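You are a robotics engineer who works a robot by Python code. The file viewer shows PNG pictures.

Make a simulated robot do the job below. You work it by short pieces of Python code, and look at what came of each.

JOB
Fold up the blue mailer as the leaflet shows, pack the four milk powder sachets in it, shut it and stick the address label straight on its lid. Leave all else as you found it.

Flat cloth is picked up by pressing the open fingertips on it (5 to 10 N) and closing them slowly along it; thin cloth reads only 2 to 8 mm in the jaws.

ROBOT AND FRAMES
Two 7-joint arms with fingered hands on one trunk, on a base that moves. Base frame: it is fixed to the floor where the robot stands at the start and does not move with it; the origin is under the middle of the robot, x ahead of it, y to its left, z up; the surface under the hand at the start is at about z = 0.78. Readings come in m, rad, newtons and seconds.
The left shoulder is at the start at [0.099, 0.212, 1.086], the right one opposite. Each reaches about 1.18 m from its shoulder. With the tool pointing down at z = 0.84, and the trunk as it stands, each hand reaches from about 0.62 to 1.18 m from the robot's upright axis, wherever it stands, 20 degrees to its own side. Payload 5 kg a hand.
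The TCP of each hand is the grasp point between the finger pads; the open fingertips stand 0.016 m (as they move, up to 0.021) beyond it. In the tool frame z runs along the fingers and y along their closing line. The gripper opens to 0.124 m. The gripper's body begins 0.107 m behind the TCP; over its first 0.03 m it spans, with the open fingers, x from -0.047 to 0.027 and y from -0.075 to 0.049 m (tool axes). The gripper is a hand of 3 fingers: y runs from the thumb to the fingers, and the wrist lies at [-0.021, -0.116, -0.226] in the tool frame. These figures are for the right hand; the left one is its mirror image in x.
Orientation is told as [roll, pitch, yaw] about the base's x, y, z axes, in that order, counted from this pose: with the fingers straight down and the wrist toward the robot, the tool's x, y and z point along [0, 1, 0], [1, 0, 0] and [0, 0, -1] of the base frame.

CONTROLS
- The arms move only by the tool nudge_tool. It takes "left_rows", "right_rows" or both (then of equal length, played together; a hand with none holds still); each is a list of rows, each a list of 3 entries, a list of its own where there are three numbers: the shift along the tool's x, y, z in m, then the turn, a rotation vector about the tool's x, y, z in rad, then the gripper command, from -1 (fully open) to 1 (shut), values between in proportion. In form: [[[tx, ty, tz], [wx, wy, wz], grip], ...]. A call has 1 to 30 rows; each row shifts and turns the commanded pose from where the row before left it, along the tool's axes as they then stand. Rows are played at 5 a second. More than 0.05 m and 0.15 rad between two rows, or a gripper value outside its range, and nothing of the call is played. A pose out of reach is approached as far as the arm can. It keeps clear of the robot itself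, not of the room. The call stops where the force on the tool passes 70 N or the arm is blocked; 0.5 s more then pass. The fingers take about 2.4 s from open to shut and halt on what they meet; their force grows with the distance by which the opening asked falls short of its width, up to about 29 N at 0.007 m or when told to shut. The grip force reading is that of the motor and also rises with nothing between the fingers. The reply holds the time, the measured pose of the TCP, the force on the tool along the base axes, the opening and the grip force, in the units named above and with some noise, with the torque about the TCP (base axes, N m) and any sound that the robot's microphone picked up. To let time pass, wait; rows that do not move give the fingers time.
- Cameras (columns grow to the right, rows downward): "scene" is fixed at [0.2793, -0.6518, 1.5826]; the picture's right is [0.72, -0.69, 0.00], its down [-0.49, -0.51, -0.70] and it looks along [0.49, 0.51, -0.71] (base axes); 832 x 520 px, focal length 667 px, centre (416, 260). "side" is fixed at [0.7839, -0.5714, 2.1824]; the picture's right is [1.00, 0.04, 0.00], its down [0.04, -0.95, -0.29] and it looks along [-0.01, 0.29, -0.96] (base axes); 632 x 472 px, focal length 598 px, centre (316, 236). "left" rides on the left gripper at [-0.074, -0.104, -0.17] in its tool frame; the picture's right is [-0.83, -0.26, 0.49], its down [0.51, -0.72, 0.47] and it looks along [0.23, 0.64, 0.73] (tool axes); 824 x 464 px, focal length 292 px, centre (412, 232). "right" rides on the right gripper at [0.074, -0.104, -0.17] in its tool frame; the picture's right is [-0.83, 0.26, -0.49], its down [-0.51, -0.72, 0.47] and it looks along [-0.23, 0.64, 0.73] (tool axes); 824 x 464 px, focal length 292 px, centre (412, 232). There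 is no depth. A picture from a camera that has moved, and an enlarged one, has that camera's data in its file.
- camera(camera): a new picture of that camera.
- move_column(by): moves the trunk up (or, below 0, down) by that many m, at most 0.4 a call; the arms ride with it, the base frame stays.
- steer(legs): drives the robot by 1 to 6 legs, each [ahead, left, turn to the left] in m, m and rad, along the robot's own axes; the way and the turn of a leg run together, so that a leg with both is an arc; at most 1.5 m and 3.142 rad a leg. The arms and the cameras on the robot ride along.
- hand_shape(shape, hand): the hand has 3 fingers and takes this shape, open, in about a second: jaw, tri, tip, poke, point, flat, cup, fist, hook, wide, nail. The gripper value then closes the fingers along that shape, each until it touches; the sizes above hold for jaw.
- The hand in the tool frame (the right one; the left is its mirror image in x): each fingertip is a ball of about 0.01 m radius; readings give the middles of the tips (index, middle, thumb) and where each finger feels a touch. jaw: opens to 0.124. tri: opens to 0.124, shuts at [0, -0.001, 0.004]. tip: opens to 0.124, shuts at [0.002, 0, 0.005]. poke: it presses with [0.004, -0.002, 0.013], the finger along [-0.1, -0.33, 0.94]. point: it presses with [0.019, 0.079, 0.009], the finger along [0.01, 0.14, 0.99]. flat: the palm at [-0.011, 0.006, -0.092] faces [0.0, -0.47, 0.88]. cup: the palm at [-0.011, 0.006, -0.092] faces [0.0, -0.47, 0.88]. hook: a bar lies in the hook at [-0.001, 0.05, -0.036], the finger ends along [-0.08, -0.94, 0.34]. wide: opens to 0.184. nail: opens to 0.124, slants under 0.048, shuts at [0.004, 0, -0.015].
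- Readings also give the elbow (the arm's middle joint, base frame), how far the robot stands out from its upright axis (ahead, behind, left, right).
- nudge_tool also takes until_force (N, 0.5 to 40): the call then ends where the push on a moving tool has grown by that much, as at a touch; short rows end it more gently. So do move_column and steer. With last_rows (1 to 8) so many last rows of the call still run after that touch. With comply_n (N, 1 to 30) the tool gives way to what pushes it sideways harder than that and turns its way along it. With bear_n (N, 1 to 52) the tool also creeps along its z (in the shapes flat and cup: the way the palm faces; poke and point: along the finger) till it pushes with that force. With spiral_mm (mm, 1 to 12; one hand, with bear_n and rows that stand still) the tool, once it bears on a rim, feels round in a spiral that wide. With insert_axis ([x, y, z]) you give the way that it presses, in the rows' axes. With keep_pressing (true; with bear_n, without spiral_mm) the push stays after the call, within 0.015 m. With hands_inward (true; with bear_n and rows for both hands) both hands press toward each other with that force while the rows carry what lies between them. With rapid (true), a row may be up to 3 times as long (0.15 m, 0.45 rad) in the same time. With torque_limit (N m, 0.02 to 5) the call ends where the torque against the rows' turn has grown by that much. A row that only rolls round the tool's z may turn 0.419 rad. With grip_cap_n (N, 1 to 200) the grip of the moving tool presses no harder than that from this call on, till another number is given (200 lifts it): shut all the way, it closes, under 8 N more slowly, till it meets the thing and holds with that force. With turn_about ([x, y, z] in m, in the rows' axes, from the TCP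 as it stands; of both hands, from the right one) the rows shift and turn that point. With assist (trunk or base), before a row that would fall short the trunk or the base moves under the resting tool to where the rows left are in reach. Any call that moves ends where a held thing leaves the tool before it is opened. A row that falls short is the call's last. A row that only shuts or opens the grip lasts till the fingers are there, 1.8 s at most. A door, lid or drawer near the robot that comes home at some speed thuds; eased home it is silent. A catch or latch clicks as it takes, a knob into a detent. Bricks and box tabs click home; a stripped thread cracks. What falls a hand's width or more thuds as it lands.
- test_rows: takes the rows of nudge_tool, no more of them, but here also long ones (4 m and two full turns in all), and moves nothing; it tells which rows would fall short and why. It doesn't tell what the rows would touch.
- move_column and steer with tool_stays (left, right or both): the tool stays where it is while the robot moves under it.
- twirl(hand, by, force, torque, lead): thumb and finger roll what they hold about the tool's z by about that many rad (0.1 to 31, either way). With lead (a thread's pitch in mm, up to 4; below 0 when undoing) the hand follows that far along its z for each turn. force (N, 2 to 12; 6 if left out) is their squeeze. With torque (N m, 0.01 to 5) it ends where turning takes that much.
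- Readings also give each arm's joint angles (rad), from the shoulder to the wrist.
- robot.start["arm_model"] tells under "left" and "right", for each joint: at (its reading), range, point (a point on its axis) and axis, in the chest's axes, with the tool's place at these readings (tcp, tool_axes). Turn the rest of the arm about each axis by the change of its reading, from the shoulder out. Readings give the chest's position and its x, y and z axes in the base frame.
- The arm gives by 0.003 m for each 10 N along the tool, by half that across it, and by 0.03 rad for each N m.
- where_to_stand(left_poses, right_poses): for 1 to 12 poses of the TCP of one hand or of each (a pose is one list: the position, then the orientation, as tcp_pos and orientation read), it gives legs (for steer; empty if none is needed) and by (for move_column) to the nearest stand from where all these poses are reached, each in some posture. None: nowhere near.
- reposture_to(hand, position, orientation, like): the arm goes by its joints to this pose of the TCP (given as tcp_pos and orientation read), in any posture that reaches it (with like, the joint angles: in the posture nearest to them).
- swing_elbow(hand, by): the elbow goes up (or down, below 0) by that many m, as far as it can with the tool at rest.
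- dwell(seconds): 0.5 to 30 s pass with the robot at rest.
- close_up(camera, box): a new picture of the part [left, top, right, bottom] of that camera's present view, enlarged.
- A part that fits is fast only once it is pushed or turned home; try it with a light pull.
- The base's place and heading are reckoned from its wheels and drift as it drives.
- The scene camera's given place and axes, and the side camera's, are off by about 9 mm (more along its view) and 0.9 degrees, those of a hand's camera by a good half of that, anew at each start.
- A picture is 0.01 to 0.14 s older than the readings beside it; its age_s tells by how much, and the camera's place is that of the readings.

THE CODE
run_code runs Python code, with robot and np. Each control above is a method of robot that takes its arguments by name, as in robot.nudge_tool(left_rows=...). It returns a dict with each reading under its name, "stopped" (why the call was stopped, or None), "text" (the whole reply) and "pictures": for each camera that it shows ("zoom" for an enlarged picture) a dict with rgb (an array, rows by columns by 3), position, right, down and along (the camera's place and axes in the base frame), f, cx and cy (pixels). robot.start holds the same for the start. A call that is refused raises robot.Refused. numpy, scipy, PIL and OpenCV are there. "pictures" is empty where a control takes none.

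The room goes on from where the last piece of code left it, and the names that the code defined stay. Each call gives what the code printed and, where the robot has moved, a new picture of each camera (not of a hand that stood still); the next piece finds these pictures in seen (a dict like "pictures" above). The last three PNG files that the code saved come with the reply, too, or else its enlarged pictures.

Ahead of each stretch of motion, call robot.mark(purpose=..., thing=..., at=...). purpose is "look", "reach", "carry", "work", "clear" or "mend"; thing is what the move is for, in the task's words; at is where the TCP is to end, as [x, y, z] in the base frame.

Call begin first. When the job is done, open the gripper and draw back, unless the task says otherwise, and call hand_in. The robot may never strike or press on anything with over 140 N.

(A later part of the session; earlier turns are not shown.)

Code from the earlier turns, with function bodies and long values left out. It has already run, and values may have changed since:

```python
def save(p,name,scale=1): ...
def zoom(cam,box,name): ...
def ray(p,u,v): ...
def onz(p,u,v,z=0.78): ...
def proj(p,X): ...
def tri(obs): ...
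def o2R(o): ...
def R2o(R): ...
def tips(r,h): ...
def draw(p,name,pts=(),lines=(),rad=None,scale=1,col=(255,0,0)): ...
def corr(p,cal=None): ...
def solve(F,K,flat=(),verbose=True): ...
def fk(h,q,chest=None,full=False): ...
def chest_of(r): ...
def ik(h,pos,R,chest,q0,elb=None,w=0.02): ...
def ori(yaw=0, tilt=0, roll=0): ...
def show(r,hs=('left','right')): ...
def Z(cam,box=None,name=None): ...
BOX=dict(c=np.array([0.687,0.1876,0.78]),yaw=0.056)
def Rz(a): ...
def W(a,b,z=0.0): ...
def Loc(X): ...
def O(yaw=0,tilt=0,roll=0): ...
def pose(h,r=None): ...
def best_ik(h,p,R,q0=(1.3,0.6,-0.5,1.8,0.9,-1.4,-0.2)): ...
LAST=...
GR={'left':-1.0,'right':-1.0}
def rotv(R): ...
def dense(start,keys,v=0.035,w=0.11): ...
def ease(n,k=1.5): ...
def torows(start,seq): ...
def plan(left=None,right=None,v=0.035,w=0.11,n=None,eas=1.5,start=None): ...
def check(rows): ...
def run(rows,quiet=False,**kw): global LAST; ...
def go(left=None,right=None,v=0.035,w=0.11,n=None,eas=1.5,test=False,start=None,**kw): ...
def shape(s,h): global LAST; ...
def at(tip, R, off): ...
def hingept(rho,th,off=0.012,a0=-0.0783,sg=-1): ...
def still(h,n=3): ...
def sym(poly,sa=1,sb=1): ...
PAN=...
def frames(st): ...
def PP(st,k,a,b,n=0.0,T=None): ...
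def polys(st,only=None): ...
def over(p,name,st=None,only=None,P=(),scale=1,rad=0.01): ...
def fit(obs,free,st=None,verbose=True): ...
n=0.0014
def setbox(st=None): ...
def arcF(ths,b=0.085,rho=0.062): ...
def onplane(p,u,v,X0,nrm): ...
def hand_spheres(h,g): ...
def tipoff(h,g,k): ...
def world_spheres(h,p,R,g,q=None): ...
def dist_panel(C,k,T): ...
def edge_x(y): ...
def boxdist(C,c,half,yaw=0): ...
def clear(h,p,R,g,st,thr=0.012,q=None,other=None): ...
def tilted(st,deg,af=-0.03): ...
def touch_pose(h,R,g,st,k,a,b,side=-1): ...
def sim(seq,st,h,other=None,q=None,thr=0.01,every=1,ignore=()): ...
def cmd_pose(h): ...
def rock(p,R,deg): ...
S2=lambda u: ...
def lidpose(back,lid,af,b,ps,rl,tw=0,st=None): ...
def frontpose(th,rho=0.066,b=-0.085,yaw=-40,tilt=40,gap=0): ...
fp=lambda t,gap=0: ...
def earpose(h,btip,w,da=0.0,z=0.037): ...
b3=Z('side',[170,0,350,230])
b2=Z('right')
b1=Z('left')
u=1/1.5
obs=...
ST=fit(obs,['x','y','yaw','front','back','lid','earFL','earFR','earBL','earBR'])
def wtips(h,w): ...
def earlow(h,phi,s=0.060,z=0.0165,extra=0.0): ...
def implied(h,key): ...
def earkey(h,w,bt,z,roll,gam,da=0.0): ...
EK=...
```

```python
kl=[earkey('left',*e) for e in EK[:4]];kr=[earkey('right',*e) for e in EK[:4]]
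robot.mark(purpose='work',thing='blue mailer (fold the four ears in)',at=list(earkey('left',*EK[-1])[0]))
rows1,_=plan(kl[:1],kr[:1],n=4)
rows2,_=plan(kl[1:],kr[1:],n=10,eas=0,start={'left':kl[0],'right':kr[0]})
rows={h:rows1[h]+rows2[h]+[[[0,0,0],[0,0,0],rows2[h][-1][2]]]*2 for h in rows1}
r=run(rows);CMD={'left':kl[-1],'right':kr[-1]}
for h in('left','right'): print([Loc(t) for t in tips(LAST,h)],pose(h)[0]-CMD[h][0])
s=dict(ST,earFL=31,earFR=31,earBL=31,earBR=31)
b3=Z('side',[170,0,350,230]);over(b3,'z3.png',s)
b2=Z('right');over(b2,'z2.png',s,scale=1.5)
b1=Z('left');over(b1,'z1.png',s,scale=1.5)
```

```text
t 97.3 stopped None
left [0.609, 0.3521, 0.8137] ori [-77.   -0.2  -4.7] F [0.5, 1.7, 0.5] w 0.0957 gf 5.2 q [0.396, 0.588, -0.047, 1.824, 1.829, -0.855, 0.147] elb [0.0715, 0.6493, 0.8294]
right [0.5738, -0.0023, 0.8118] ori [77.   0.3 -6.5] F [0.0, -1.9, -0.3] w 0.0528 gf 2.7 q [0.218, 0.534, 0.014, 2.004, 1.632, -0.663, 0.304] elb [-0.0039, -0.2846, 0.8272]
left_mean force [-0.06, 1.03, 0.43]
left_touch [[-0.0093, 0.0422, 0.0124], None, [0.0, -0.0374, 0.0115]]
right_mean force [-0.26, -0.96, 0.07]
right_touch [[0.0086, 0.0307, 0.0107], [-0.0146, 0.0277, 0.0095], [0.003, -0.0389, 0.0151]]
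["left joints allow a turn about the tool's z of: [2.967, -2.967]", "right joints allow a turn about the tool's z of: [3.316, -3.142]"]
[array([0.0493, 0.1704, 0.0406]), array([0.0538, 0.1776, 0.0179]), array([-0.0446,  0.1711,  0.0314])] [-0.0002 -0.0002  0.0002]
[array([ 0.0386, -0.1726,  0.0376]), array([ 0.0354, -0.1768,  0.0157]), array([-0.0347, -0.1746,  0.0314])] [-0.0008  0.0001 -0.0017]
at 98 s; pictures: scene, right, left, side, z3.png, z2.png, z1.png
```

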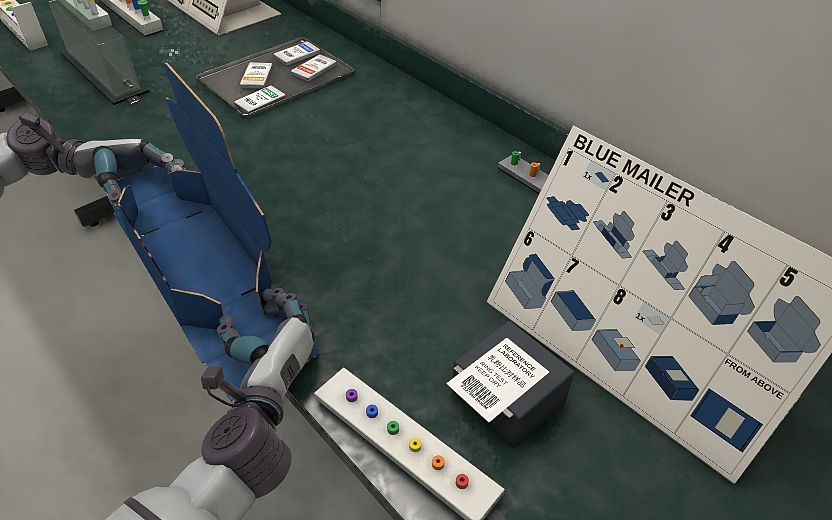

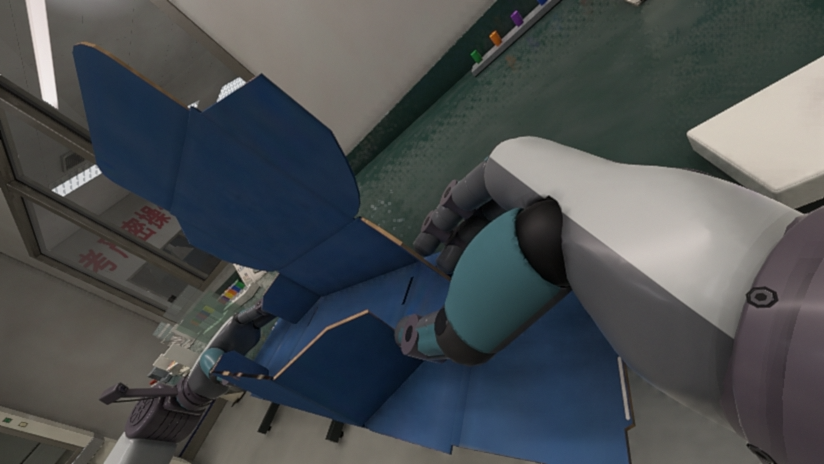

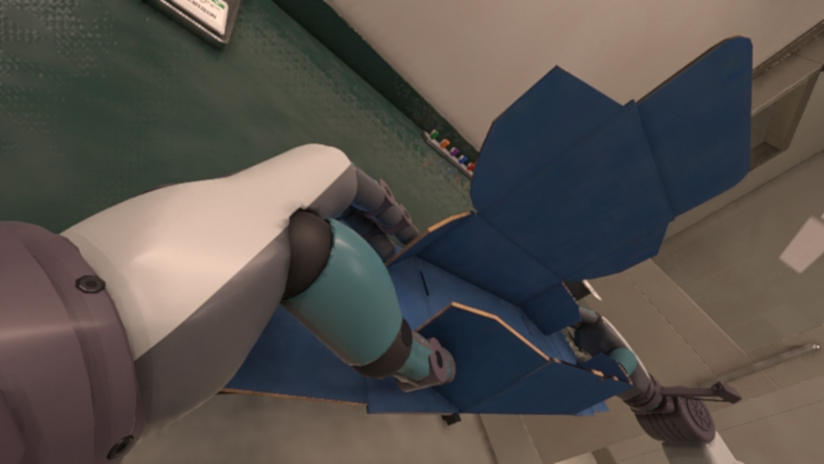

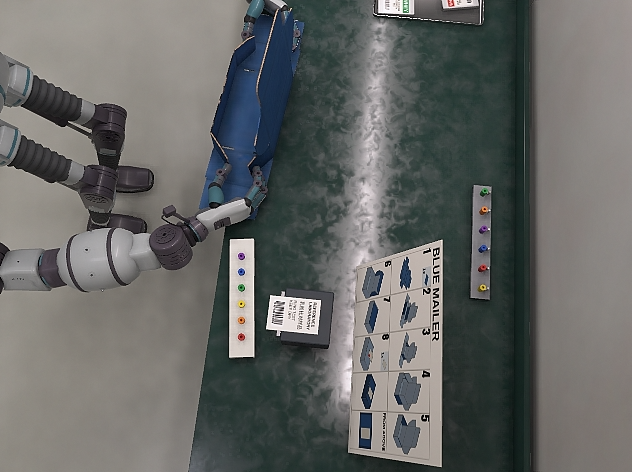

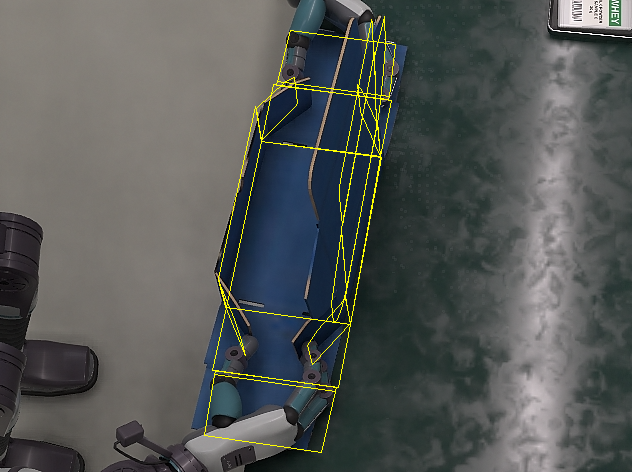

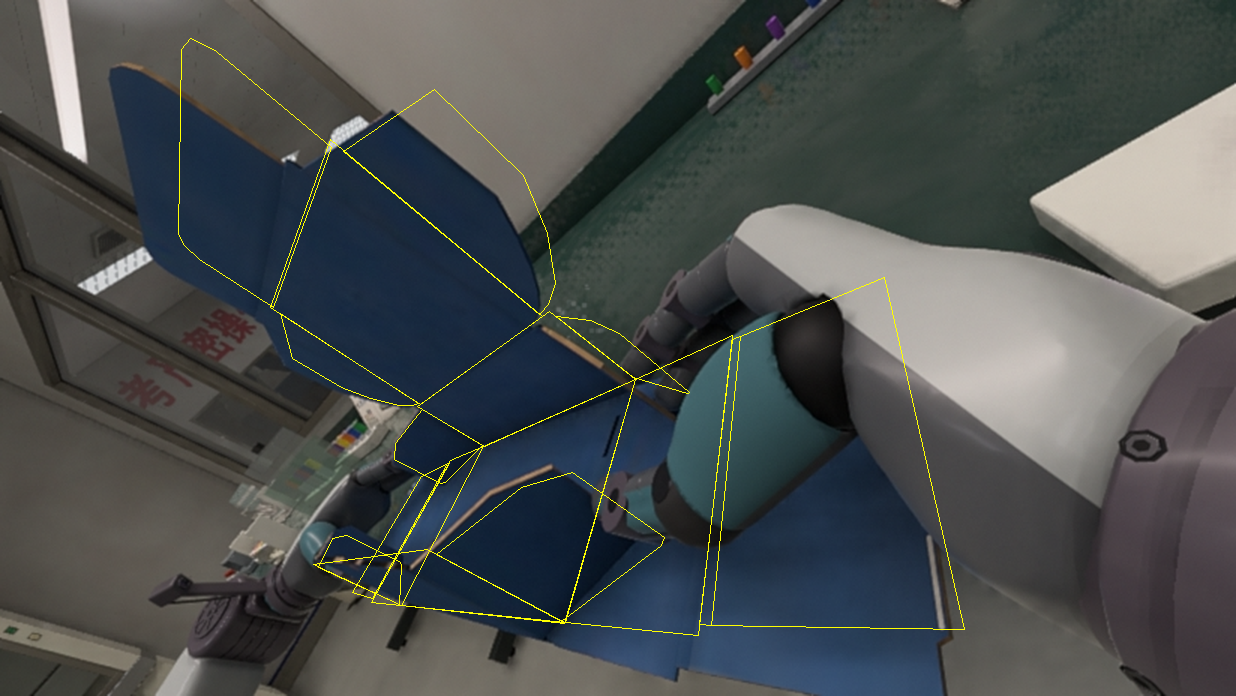

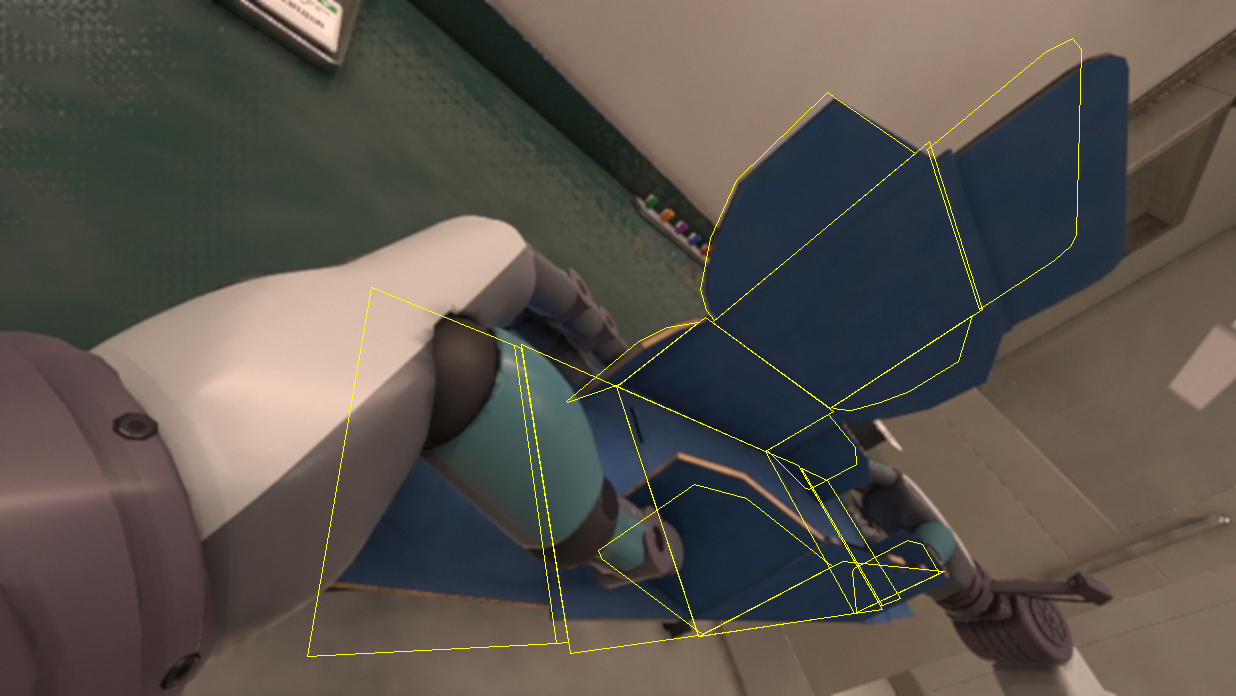

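```python
obs=[(b2,618*u,417*u,'base',(.0565,-.1145,n)),(b2,605*u,457*u,'base',(.025,-.1145,n)),(b2,676*u,680*u,'sideR',(-.078,-.203,n)),(b2,413*u,567*u,'front',(-.158,-.118,0)),(b2,541*u,327*u,'back',(.159,-.118,0)),(b2,392*u,110*u,'wingR',(.2756,-.1815,0)),(b2,552*u,467*u,'earFR',(-.14,-.189,0)),(b2,549*u,640*u,'base',(-.0783,-.1185,0)),(b2,284*u,161*u,'lid',(.308,-.109,0)),
(b1,633*u,408*u,'base',(.0565,.1145,n)),(b1,642*u,443*u,'base',(.025,.1145,n)),(b1,329*u,585*u,'innerL',(-.071,.2875,n)),(b1,551*u,618*u,'sideL',(-.078,.203,n)),(b1,824*u,539*u,'front',(-.158,.118,0)),(b1,704*u,319*u,'back',(.159,.118,0)),(b1,835*u,100*u,'wingL',(.2756,.1815,0)),(b1,680*u,455*u,'earFL',(-.14,.189,0)),(b1,950*u,150*u,'lid',(.308,.109,0)),
(b3,408,47,'innerL',(.071,.2875,n)),(b3,191,428,'innerR',(-.071,-.2875,n)),(b3,310,79,'earFL',(-.14,.189,0)),(b3,250,324,'earFR',(-.14,-.189,0)),(b3,293,342,'earBR',(.14,-.189,0)),(b3,239,302,'base',(-.0565,-.1145,n))]
ST=fit(obs,['x','y','yaw','front','back','lid','earFL','earFR','earBR'],st=s);setbox()
ST['earBL']=35
for h in('left','right'): print([Loc(t) for t in tips(LAST,h)])
print([Loc([edge_x(y),y,0.78]) for y in(-0.1,0.0,0.17,0.36,0.45)])
over(b3,'z3.png');over(b1,'z1.png',scale=1.5);over(b2,'z2.png',scale=1.5)
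```

```text
{'x': 0.5896, 'y': 0.1779, 'yaw': -9.1, 'front': 94.0, 'back': 94.8, 'lid': -0.8, 'earFL': 36.8, 'earFR': 49.6, 'earBR': 33.1}
res mm [2.7 1.5 1.5 0.1 1.5 3.5 1.9 1.2 4.8 3.3 1.2 9.1 0.6 1.4 1.6 1.  2.6 3.1 0.8 2.  2.4 0.4 1.4 2. ]
[array([0.0404, 0.1705, 0.0406]), array([0.0445, 0.1779, 0.0179]), array([-0.0533,  0.1654,  0.0314])]
[array([ 0.051 , -0.1725,  0.0376]), array([ 0.0481, -0.1769,  0.0157]), array([-0.022 , -0.1791,  0.0314])]
[array([ 0.0005, -0.2814,  0.    ]), array([-0.0104, -0.1818,  0.    ]), array([-0.0289, -0.0126,  0.    ]), array([-0.0495,  0.1765,  0.    ]), array([-0.0593,  0.2661,  0.    ])]
at 98 s; pictures: z3.png, z1.png, z2.png
```

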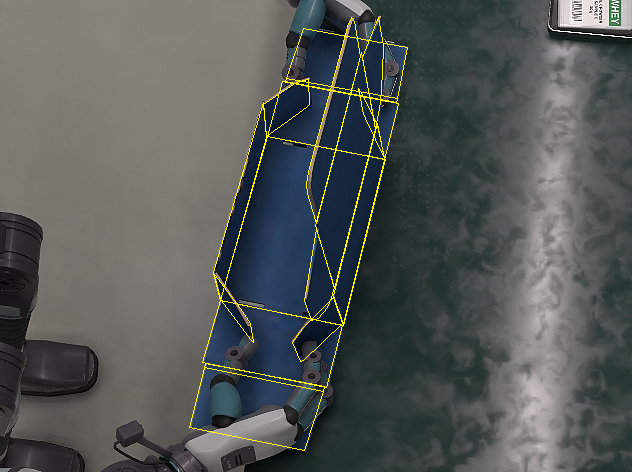

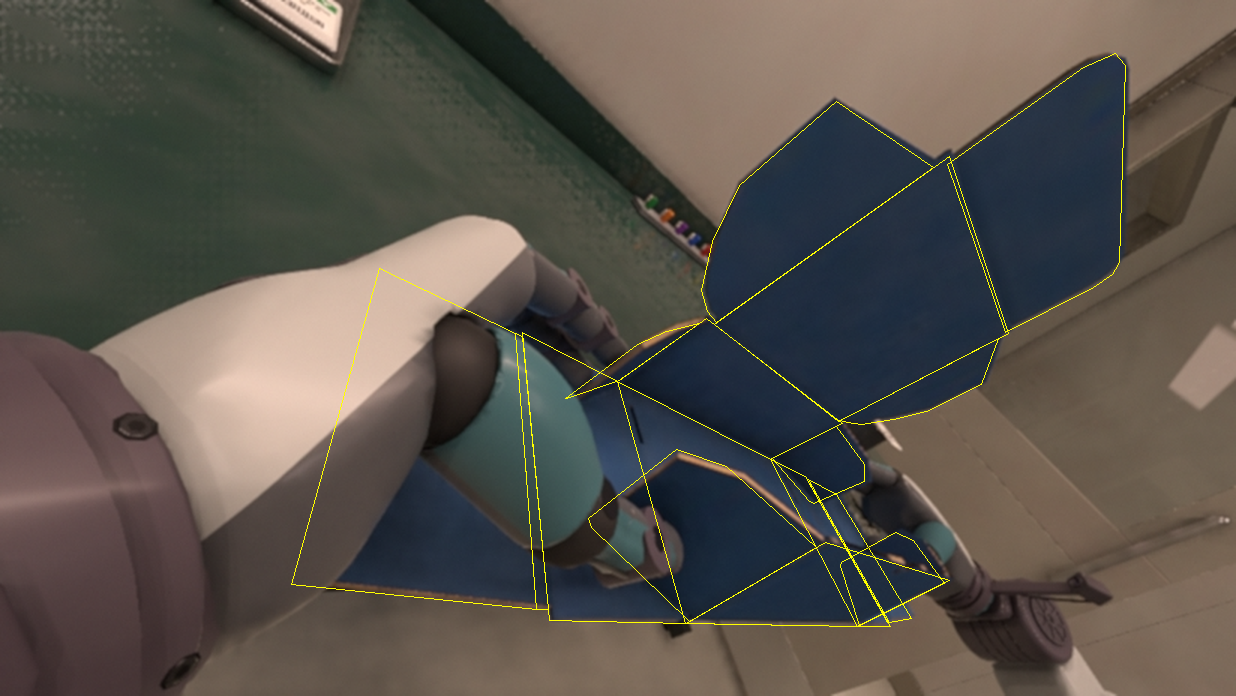

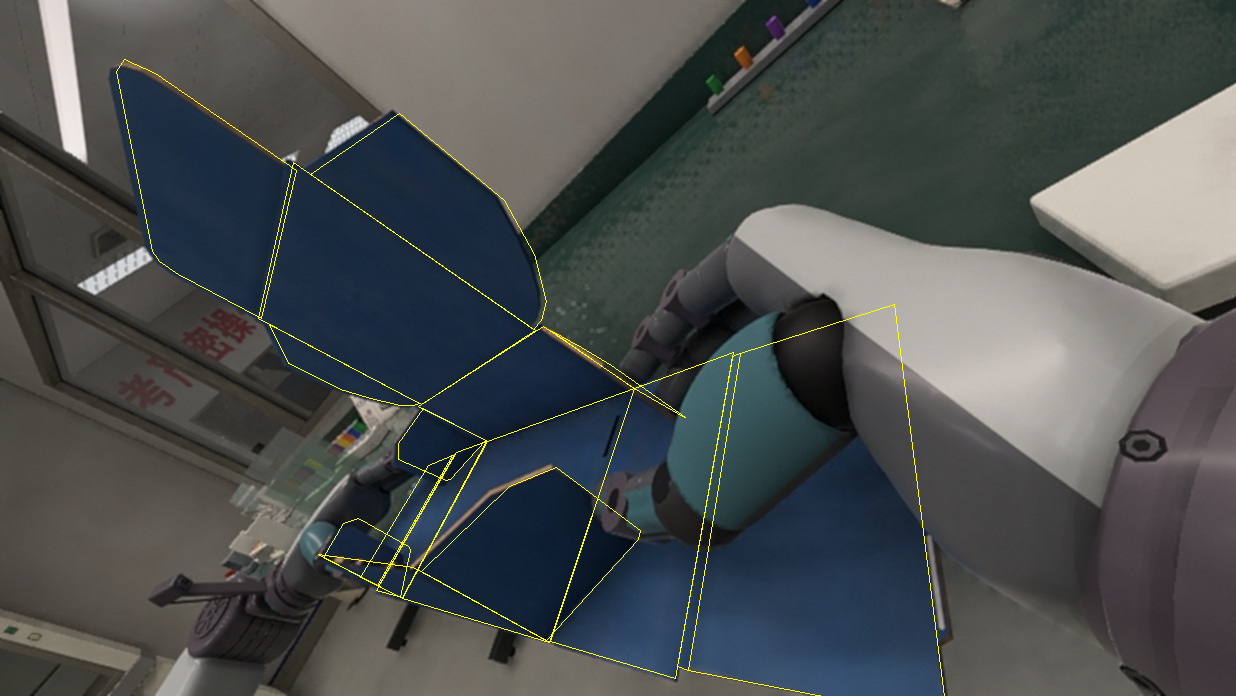

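```python
BOX['yaw']=np.radians(-8.0)
gk=CMD['left'][2]
def ek(h,w,bt,z,roll,gam,da=0,g=None):
    p,R,g0=earkey(h,w,bt,z,roll,gam,da);return p,R,(g0 if g is None else g)
kl=[ek('left',0.07,0.158,0.018,77,1,-0.002,gk),ek('left',0.05,0.140,0.018,76,2,0,gk)]
kr=[ek('right',0.05,0.162,0.018,77,1,0.003,gk),ek('right',0.05,0.140,0.018,76,2,0,gk)]
rows,seq=plan(kl,kr,n=7)
for h in rows: rows[h]+=[[[0,0,0],[0,0,0],gk]]*2
r=run(rows);CMD={'left':kl[-1],'right':kr[-1]}
for h in('left','right'): print([Loc(t) for t in tips(LAST,h)],pose(h)[0]-CMD[h][0])
s=dict(ST,yaw=-8,earFL=75,earFR=75,earBL=75,earBR=75)
b3=Z('side',[170,0,350,230]);over(b3,'z3.png',s)
b2=Z('right');over(b2,'z2.png',s,scale=1.5)
b1=Z('left');over(b1,'z1.png',s,scale=1.5)
```

```text
t 99.9 stopped stopped in row 9 (right hand): the held thing left the tool; the commanded pose is now the measured one
left [0.6097, 0.3183, 0.813] ori [-75.9   0.1  -6.1] F [-0.1, 0.3, -0.3] w 0.0998 gf 0.8 q [0.428, 0.581, -0.11, 1.85, 1.761, -0.829, 0.201] elb [0.0877, 0.643, 0.8265]
right [0.5714, 0.0341, 0.8157] ori [ 75.8  -0.3 -10.1] F [0.1, -0.3, -0.5] w 0.0741 gf 0.0 q [0.202, 0.497, -0.047, 2.08, 1.403, -0.571, 0.468] elb [-0.0104, -0.2699, 0.8156]
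left_mean force [0.12, -0.11, 0.1]
left_touch [None, None, [-0.0017, -0.0547, 0.0129]]
right_mean force [0.12, 0.23, 0.33]
["left joints allow a turn about the tool's z of: [2.967, -3.316]", "right joints allow a turn about the tool's z of: [2.443, -3.316]", 'stopped in row 9 (right hand): the held thing left the tool; the commanded pose is now the measured one']
[array([0.0572, 0.136 , 0.0402]), array([0.0592, 0.143 , 0.017 ]), array([-0.0579,  0.1356,  0.032 ])] [-0.0008 -0.0018 -0.0016]
[array([ 0.0502, -0.1401,  0.0426]), array([ 0.0495, -0.1458,  0.0187]), array([-0.047 , -0.1399,  0.0351])] [ 0.0009 -0.0013  0.0011]
at 100 s; pictures: scene, right, left, side, z3.png, z2.png, z1.png
```

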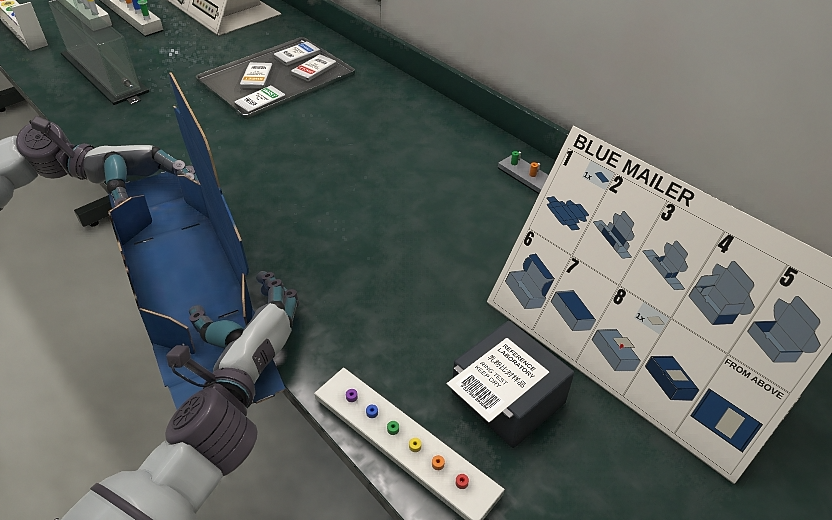

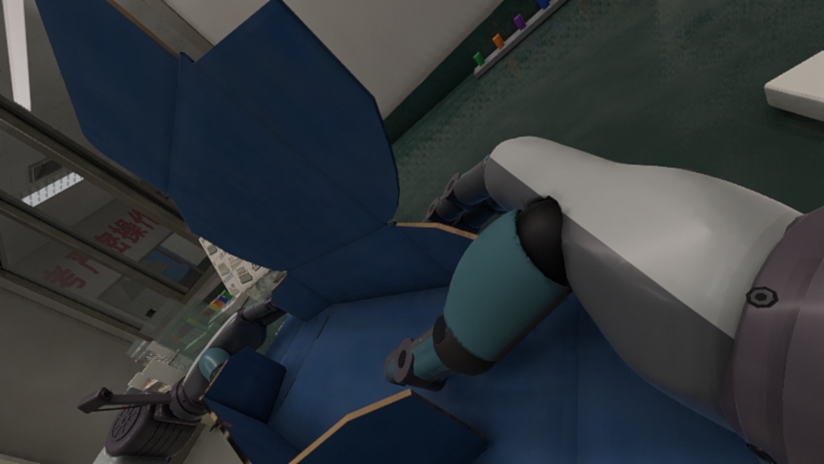

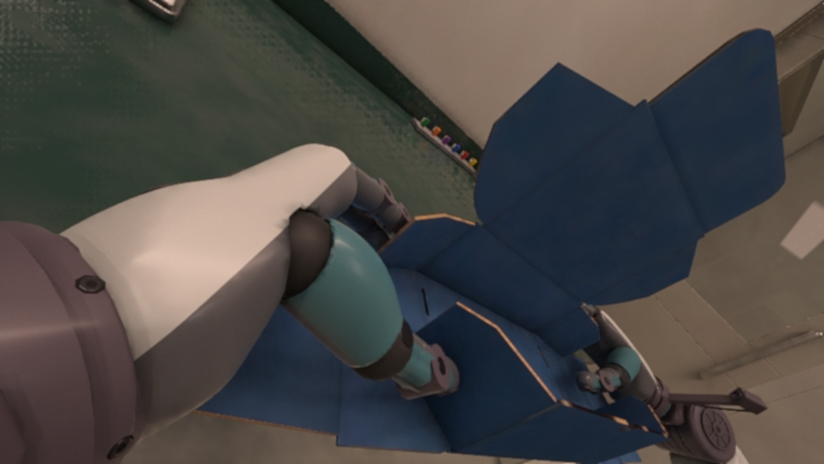

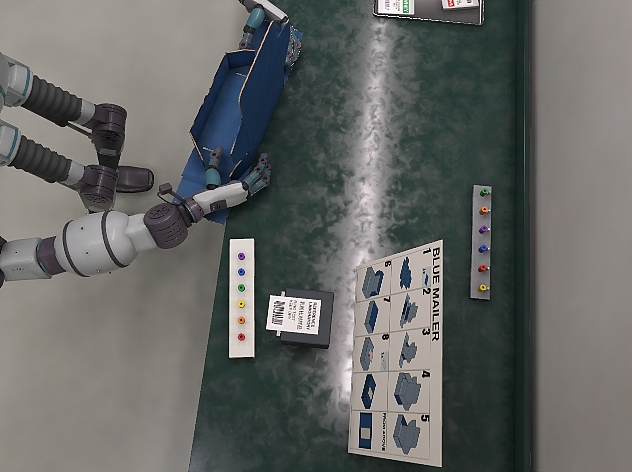

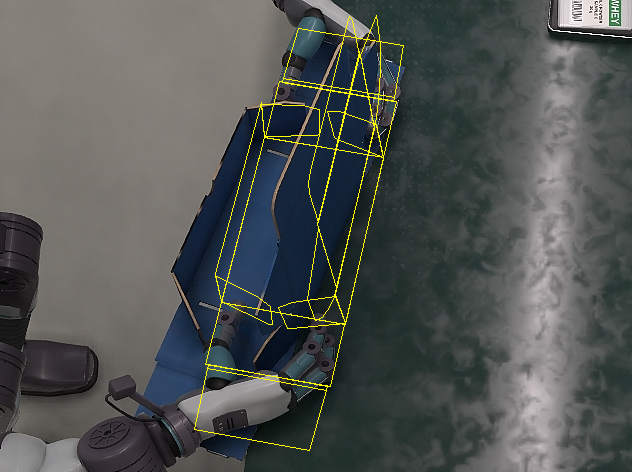

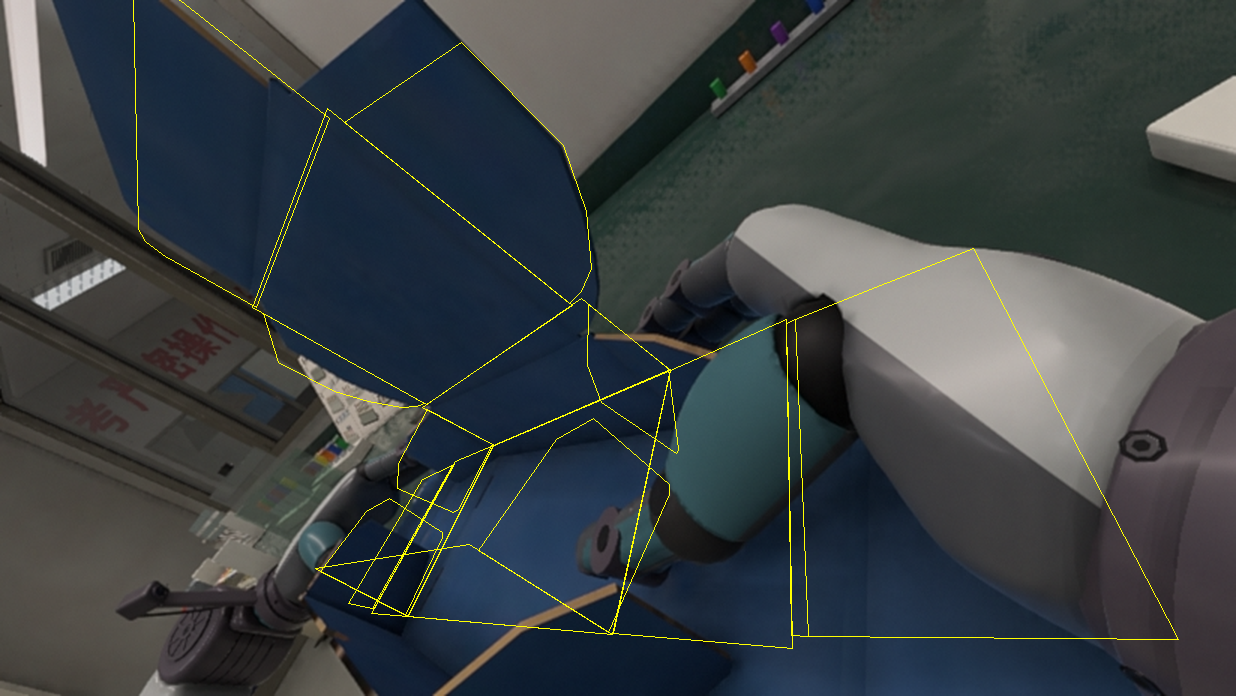

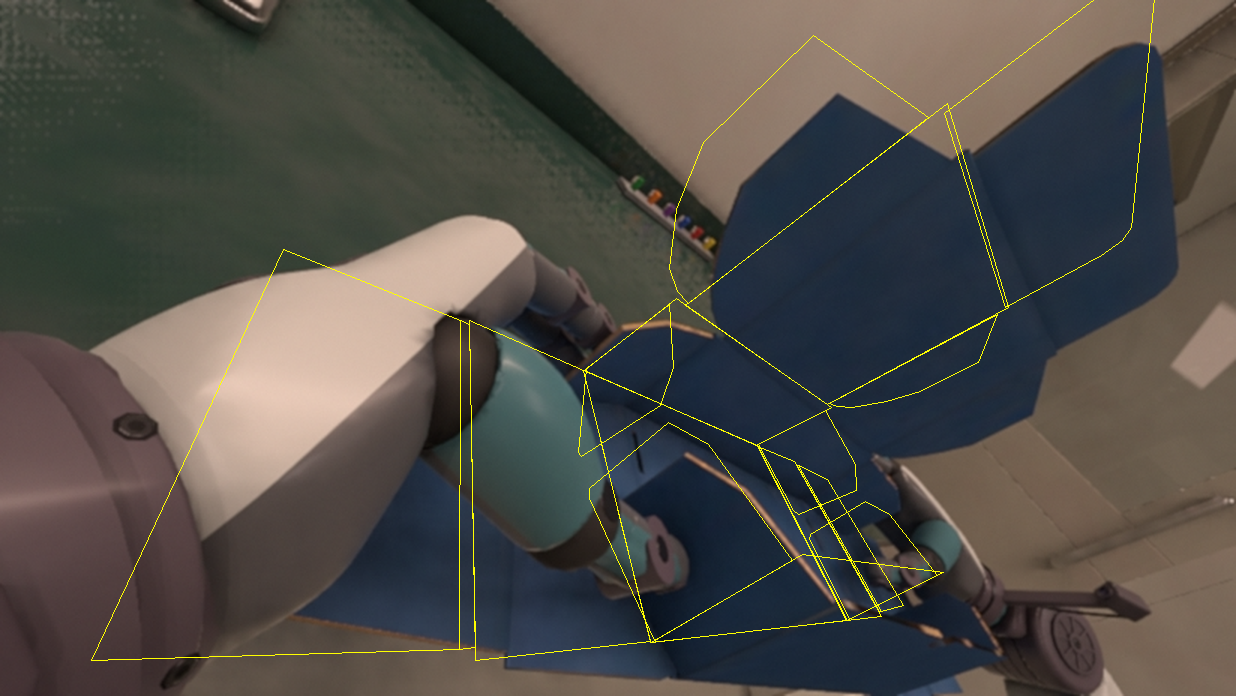

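```python
b4=Z('scene',[60,40,360,420],'z1.png');b5=Z('side',[150,0,320,230],'z2.png')
b6=Z('side',[170,90,290,230],'z3.png')
```

```text
at 100 s; pictures: z1.png, z2.png, z3.png
```

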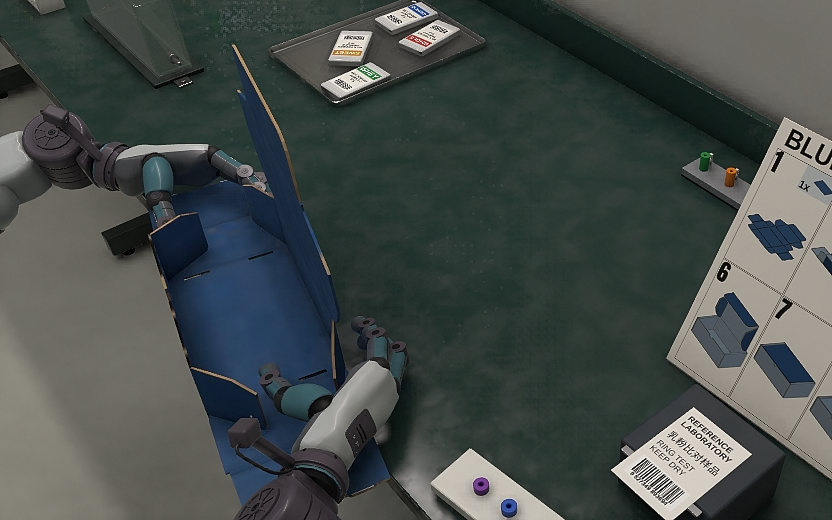

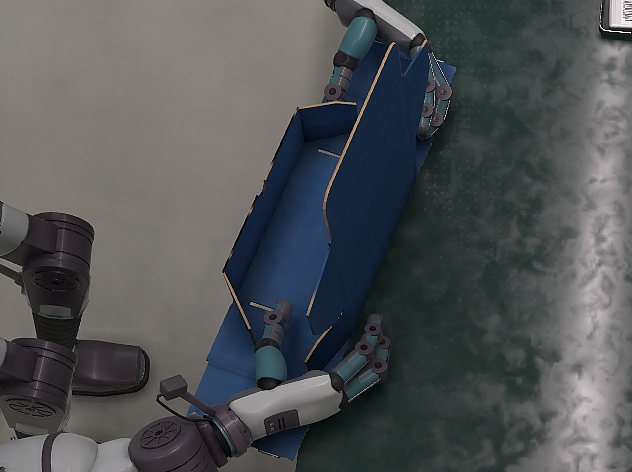

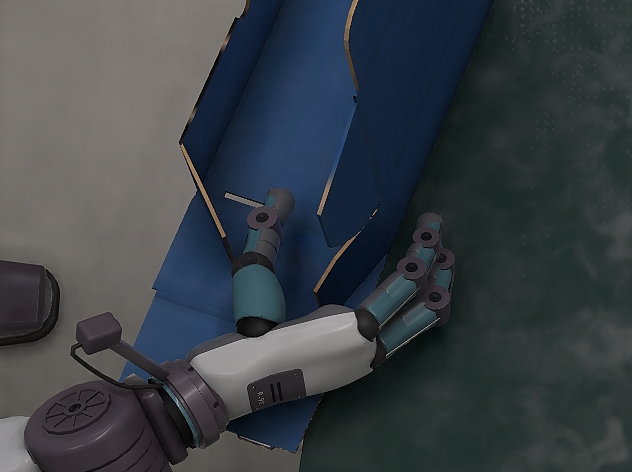

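```python
obs=[(b6,226,195,'base',(-.0565,-.1145,n)),(b6,152,289,'sideR',(-.078,-.203,n)),(b6,294,452,'innerR',(.071,-.2875,n)),(b6,181,144,'front',(-.158,-.118,0)),(b6,224,236,'earFR',(-.14,-.189,0)),(b6,314,290,'earBR',(.14,-.189,0)),(b6,319,214,'wingR',(.2756,-.1815,0)),
(b5,456,67,'innerL',(.071,.2875,n)),(b5,318,151,'base',(-.0565,.1145,n)),(b5,297,107,'front',(-.158,.118,0)),(b5,356,104,'earFL',(-.14,.189,0)),(b5,426,41,'wingL',(.2756,.1815,0)),
(b4,184,280,'base',(-.0565,.1145,n)),(b4,209,272,'base',(-.025,.1145,n)),(b4,248,259,'base',(.025,.1145,n)),(b4,273,252,'base',(.0565,.1145,n)),(b4,388,478,'innerR',(.071,-.2875,n)),(b4,150,235,'front',(-.158,.118,0)),(b4,190,369,'front',(-.158,-.118,0)),(b4,198,213,'earFL',(-.14,.189,0)),(b4,257,394,'earFR',(-.14,-.189,0)),(b4,225,473,'sideR',(-.078,-.203,n)),(b4,330,276,'wingR',(.2756,-.1815,0)),(b4,326,372,'base',(.0565,-.1145,n)),
(b1,637*u,433*u,'base',(.0565,.1145,n)),(b1,505*u,668*u,'sideL',(-.078,.203,n)),(b1,837*u,96*u,'wingL',(.2756,.1815,0)),(b1,686*u,456*u,'earFL',(-.14,.189,0)),(b1,718*u,336*u,'back',(.159,.118,0)),(b1,590*u,358*u,'earBL',(.14,.189,0))]
ST=fit(obs,['x','y','z','roll','pitch','yaw','front','back','lid','earFL','earFR','earBR','earBL'],st=dict(ST,x=0.555,y=0.165,yaw=-18));setbox()
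for h in('left','right'): print([Loc(t) for t in tips(LAST,h)])
print([Loc([edge_x(y),y,0.78]) for y in(-0.1,0.0,0.17,0.36,0.45)])
def com(st):
    T=frames(st);M=0;C=np.zeros(3)
    for k in PAN:
        P=np.array(PAN[k][3]);x,y=P.T;cr=x*np.roll(y,-1)-np.roll(x,-1)*y;A=cr.sum()/2
        c=[((x+np.roll(x,-1))*cr).sum()/6/A,((y+np.roll(y,-1))*cr).sum()/6/A];M+=abs(A);C+=abs(A)*PP(st,k,*c,T=T)
    return C/M
c=com(ST);print('com',c,'margin',c[0]-edge_x(c[1]))
over(b4,'z1.png');over(b5,'z2.png')
```

```text
{'x': 0.5539, 'y': 0.1628, 'z': 0.7807, 'roll': 0.0, 'pitch': -0.1, 'yaw': -16.5, 'front': 93.0, 'back': 95.3, 'lid': -7.8, 'earFL': 56.6, 'earFR': 47.2, 'earBR': 16.2, 'earBL': 31.0}
res mm [ 1.9  1.8  0.6  0.9  1.   1.5  1.   1.7  2.4  1.3  2.3  0.4  0.7  0.6  1.   0.3  2.4  1.2  1.4  3.6  1.1  0.5  0.5  1.7  3.1  0.8  0.5  2.   2.6 18.8]
[array([0.0663, 0.1676, 0.0402]), array([0.0673, 0.1748, 0.017 ]), array([-0.0475,  0.15  ,  0.032 ])]
[array([ 0.1004, -0.1065,  0.0426]), array([ 0.1006, -0.1123,  0.0187]), array([ 0.0042, -0.1208,  0.0351])]
[array([ 0.0668, -0.2544,  0.    ]), array([ 0.0432, -0.1571,  0.    ]), array([0.003 , 0.0083, 0.    ]), array([-0.0419,  0.1932,  0.    ]), array([-0.0632,  0.2808,  0.    ])]
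com [0.5761 0.156  0.8469] margin 0.01767977758977457
at 100 s; pictures: z1.png, z2.png
```

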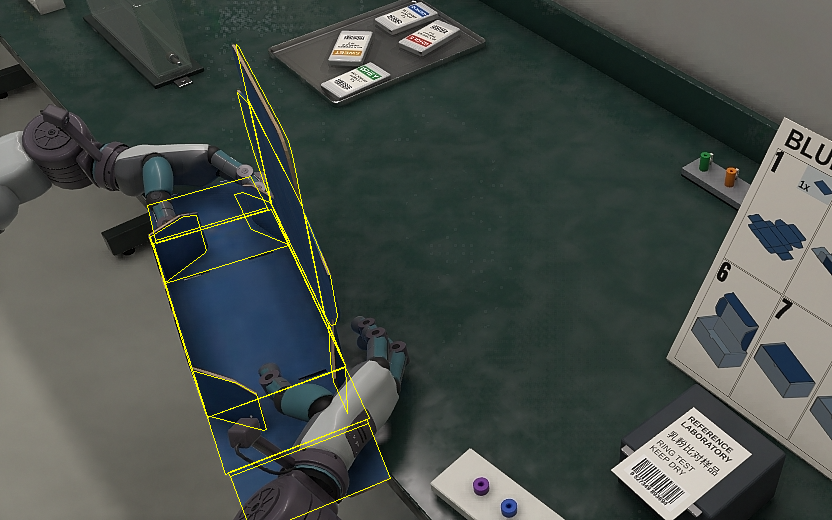

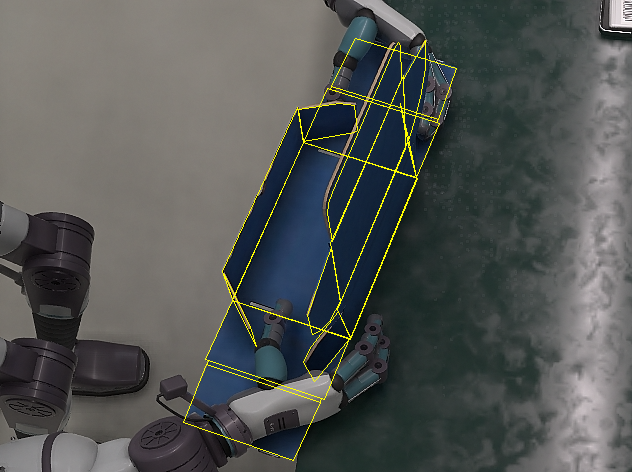

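```python
ST.update(z=0.7812,roll=0,pitch=0,earBL=25,back=93,lid=-5)
def gw(w,wide=False): return 1-2*w/(0.184 if wide else 0.124)
def gj(g): return max(-1,gw((1-g)/2*0.184))   # wide grip value -> jaw-model value
def rotst(st,deg,piv):
    s=dict(st);P=PP(st,'base',*piv);c=np.array([st['x'],st['y'],st['z']]);c=P+Rz(np.radians(deg))@(c-P);s.update(x=c[0],y=c[1],yaw=st['yaw']+deg);return s
keys=[];sts=[]
for deg,a,b,z,roll,w in[(0,0.035,-0.112,0.035,68,0.095),(0,0.064,-0.106,0.033,62,0.11),(4.5,0.065,-0.104,0.032,60,0.11),(9,0.065,-0.104,0.032,60,0.11),(13.5,0.065,-0.104,0.032,60,0.11)]:
    s=rotst(ST,deg,(0.02,0.17));R=ori(s['yaw']+(6 if deg==0 else 4),0,roll);T=PP(s,'base',a,b,z)
    keys.append((at(T,R,wtips('right',w)[2]),R,gw(w,True)));sts.append(s)
q=np.array(LAST['right_joint angles'])
for kk,s in zip(keys,sts):
    q,e,er,P=ik('right',kk[0],kk[1],chest_of(LAST),q);print(np.round(kk[0],3),round(e,3),clear('right',kk[0],kk[1],gj(kk[2]),s,q=q))
print({k:round(sts[-1][k],4) for k in('x','y','yaw')});print(clear('left',*pose('left'),gw(0.097),sts[-1]))
```

```text
[0.613 0.033 0.817] 0.0 {'thb-earBR': -14, 'midT-table': 10}
[0.65  0.029 0.815] 0.0 {'thb-earBR': -11, 'thbT-earBR': -9, 'thbT-back': -5, 'thb-back': -5, 'midT-table': 9, 'thb-wingR': 12}
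[0.673 0.032 0.814] 0.0 {'thb-earBR': -11, 'thbT-earBR': -9, 'thb-back': -7, 'thbT-back': -5, 'midT-table': 8, 'thb-wingR': 9}
[0.696 0.037 0.814] 0.0 {'thb-earBR': -11, 'thbT-earBR': -9, 'thb-back': -7, 'thbT-back': -5, 'midT-table': 8, 'thb-wingR': 9}
[0.718 0.043 0.814] 0.0 {'thb-earBR': -11, 'thbT-earBR': -9, 'thb-back': -7, 'thbT-back': -5, 'midT-table': 8, 'thb-wingR': 9}
{'x': np.float64(0.5924), 'y': np.float64(0.1514), 'yaw': np.float64(-3.0443)}
{'idxT-earBL': -4, 'midT-earBL': -2, 'idx-earBL': 2, 'midT-sideL': 3, 'mid-sideL': 6, 'midT-table': 6, 'mid-table': 9, 'mid-rollL': 12}
at 100 s; pictures: none, as the robot has not moved
```

```python
keys=[];sts=[]
for deg,a,b,z,roll,w,yw in[(0,0.035,-0.112,0.033,70,0.09,-17),(0,0.062,-0.104,0.031,64,0.10,-24),(4.5,0.063,-0.103,0.031,62,0.10,-24),(9,0.063,-0.103,0.031,62,0.10,-22),(13.8,0.063,-0.103,0.031,62,0.10,-19)]:
    s=rotst(ST,deg,(0.02,0.19));R=ori(yw,0,roll);T=PP(s,'base',a,b,z)
    keys.append((at(T,R,wtips('right',w)[2]),R,gw(w,True)));sts.append(s)
q=np.array(LAST['right_joint angles'])
for kk,s in zip(keys,sts):
    q,e,er,P=ik('right',kk[0],kk[1],chest_of(LAST),q);print(np.round(kk[0],3),round(e,3),clear('right',kk[0],kk[1],gj(kk[2]),s,q=q))
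GR['right']=gw(0.08,True)
rows,seq=plan(None,keys,v=0.011);rows['right']+=[[[0,0,0],[0,0,0],keys[-1][2]]]*1
robot.mark(purpose='mend',thing='blue mailer (push it back onto the table)',at=list(keys[-1][0]))
r=run(rows)
s=sts[-1]
b3=Z('side',[170,0,350,230]);over(b3,'z3.png',s)
b4=Z('scene',[60,40,360,420]);over(b4,'z2.png',s)
b1=Z('left');over(b1,'z1.png',s,scale=1.5)
```

```text
[0.608 0.027 0.815] 0.0 {'thb-earBR': -8, 'midT-table': 8}
[0.639 0.019 0.813] 0.0 {'thb-earBR': -18, 'thbT-earBR': -1, 'thb-back': 1, 'thbT-back': 2, 'midT-table': 7}
[0.663 0.017 0.813] 0.0 {'thb-earBR': -20, 'thbT-earBR': -1, 'thbT-back': 1, 'thb-back': 1, 'midT-table': 7}
[0.687 0.019 0.813] 0.0 {'thb-earBR': -19, 'thbT-earBR': 0, 'thbT-back': 1, 'thb-back': 2, 'midT-table': 7}
[0.713 0.023 0.813] 0.0 {'thb-earBR': -17, 'thbT-back': 1, 'thbT-earBR': 1, 'thb-back': 2, 'midT-table': 7}
t 101.6 stopped stopped in row 5 (left hand): the held thing left the tool; the commanded pose is now the measured one
right [0.5977, 0.0318, 0.8165] ori [ 72.3   0.3 -14.6] F [0.7, -0.7, -0.1] w 0.0953 gf 0.2 q [0.239, 0.457, -0.045, 2.098, 1.14, -0.593, 0.677] elb [0.0019, -0.2519, 0.8046]
["right joints allow a turn about the tool's z of: [2.443, -0.175]", 'stopped in row 5 (left hand): the held thing left the tool; the commanded pose is now the measured one']
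at 102 s; pictures: scene, right, side, z3.png, z2.png, z1.png
```

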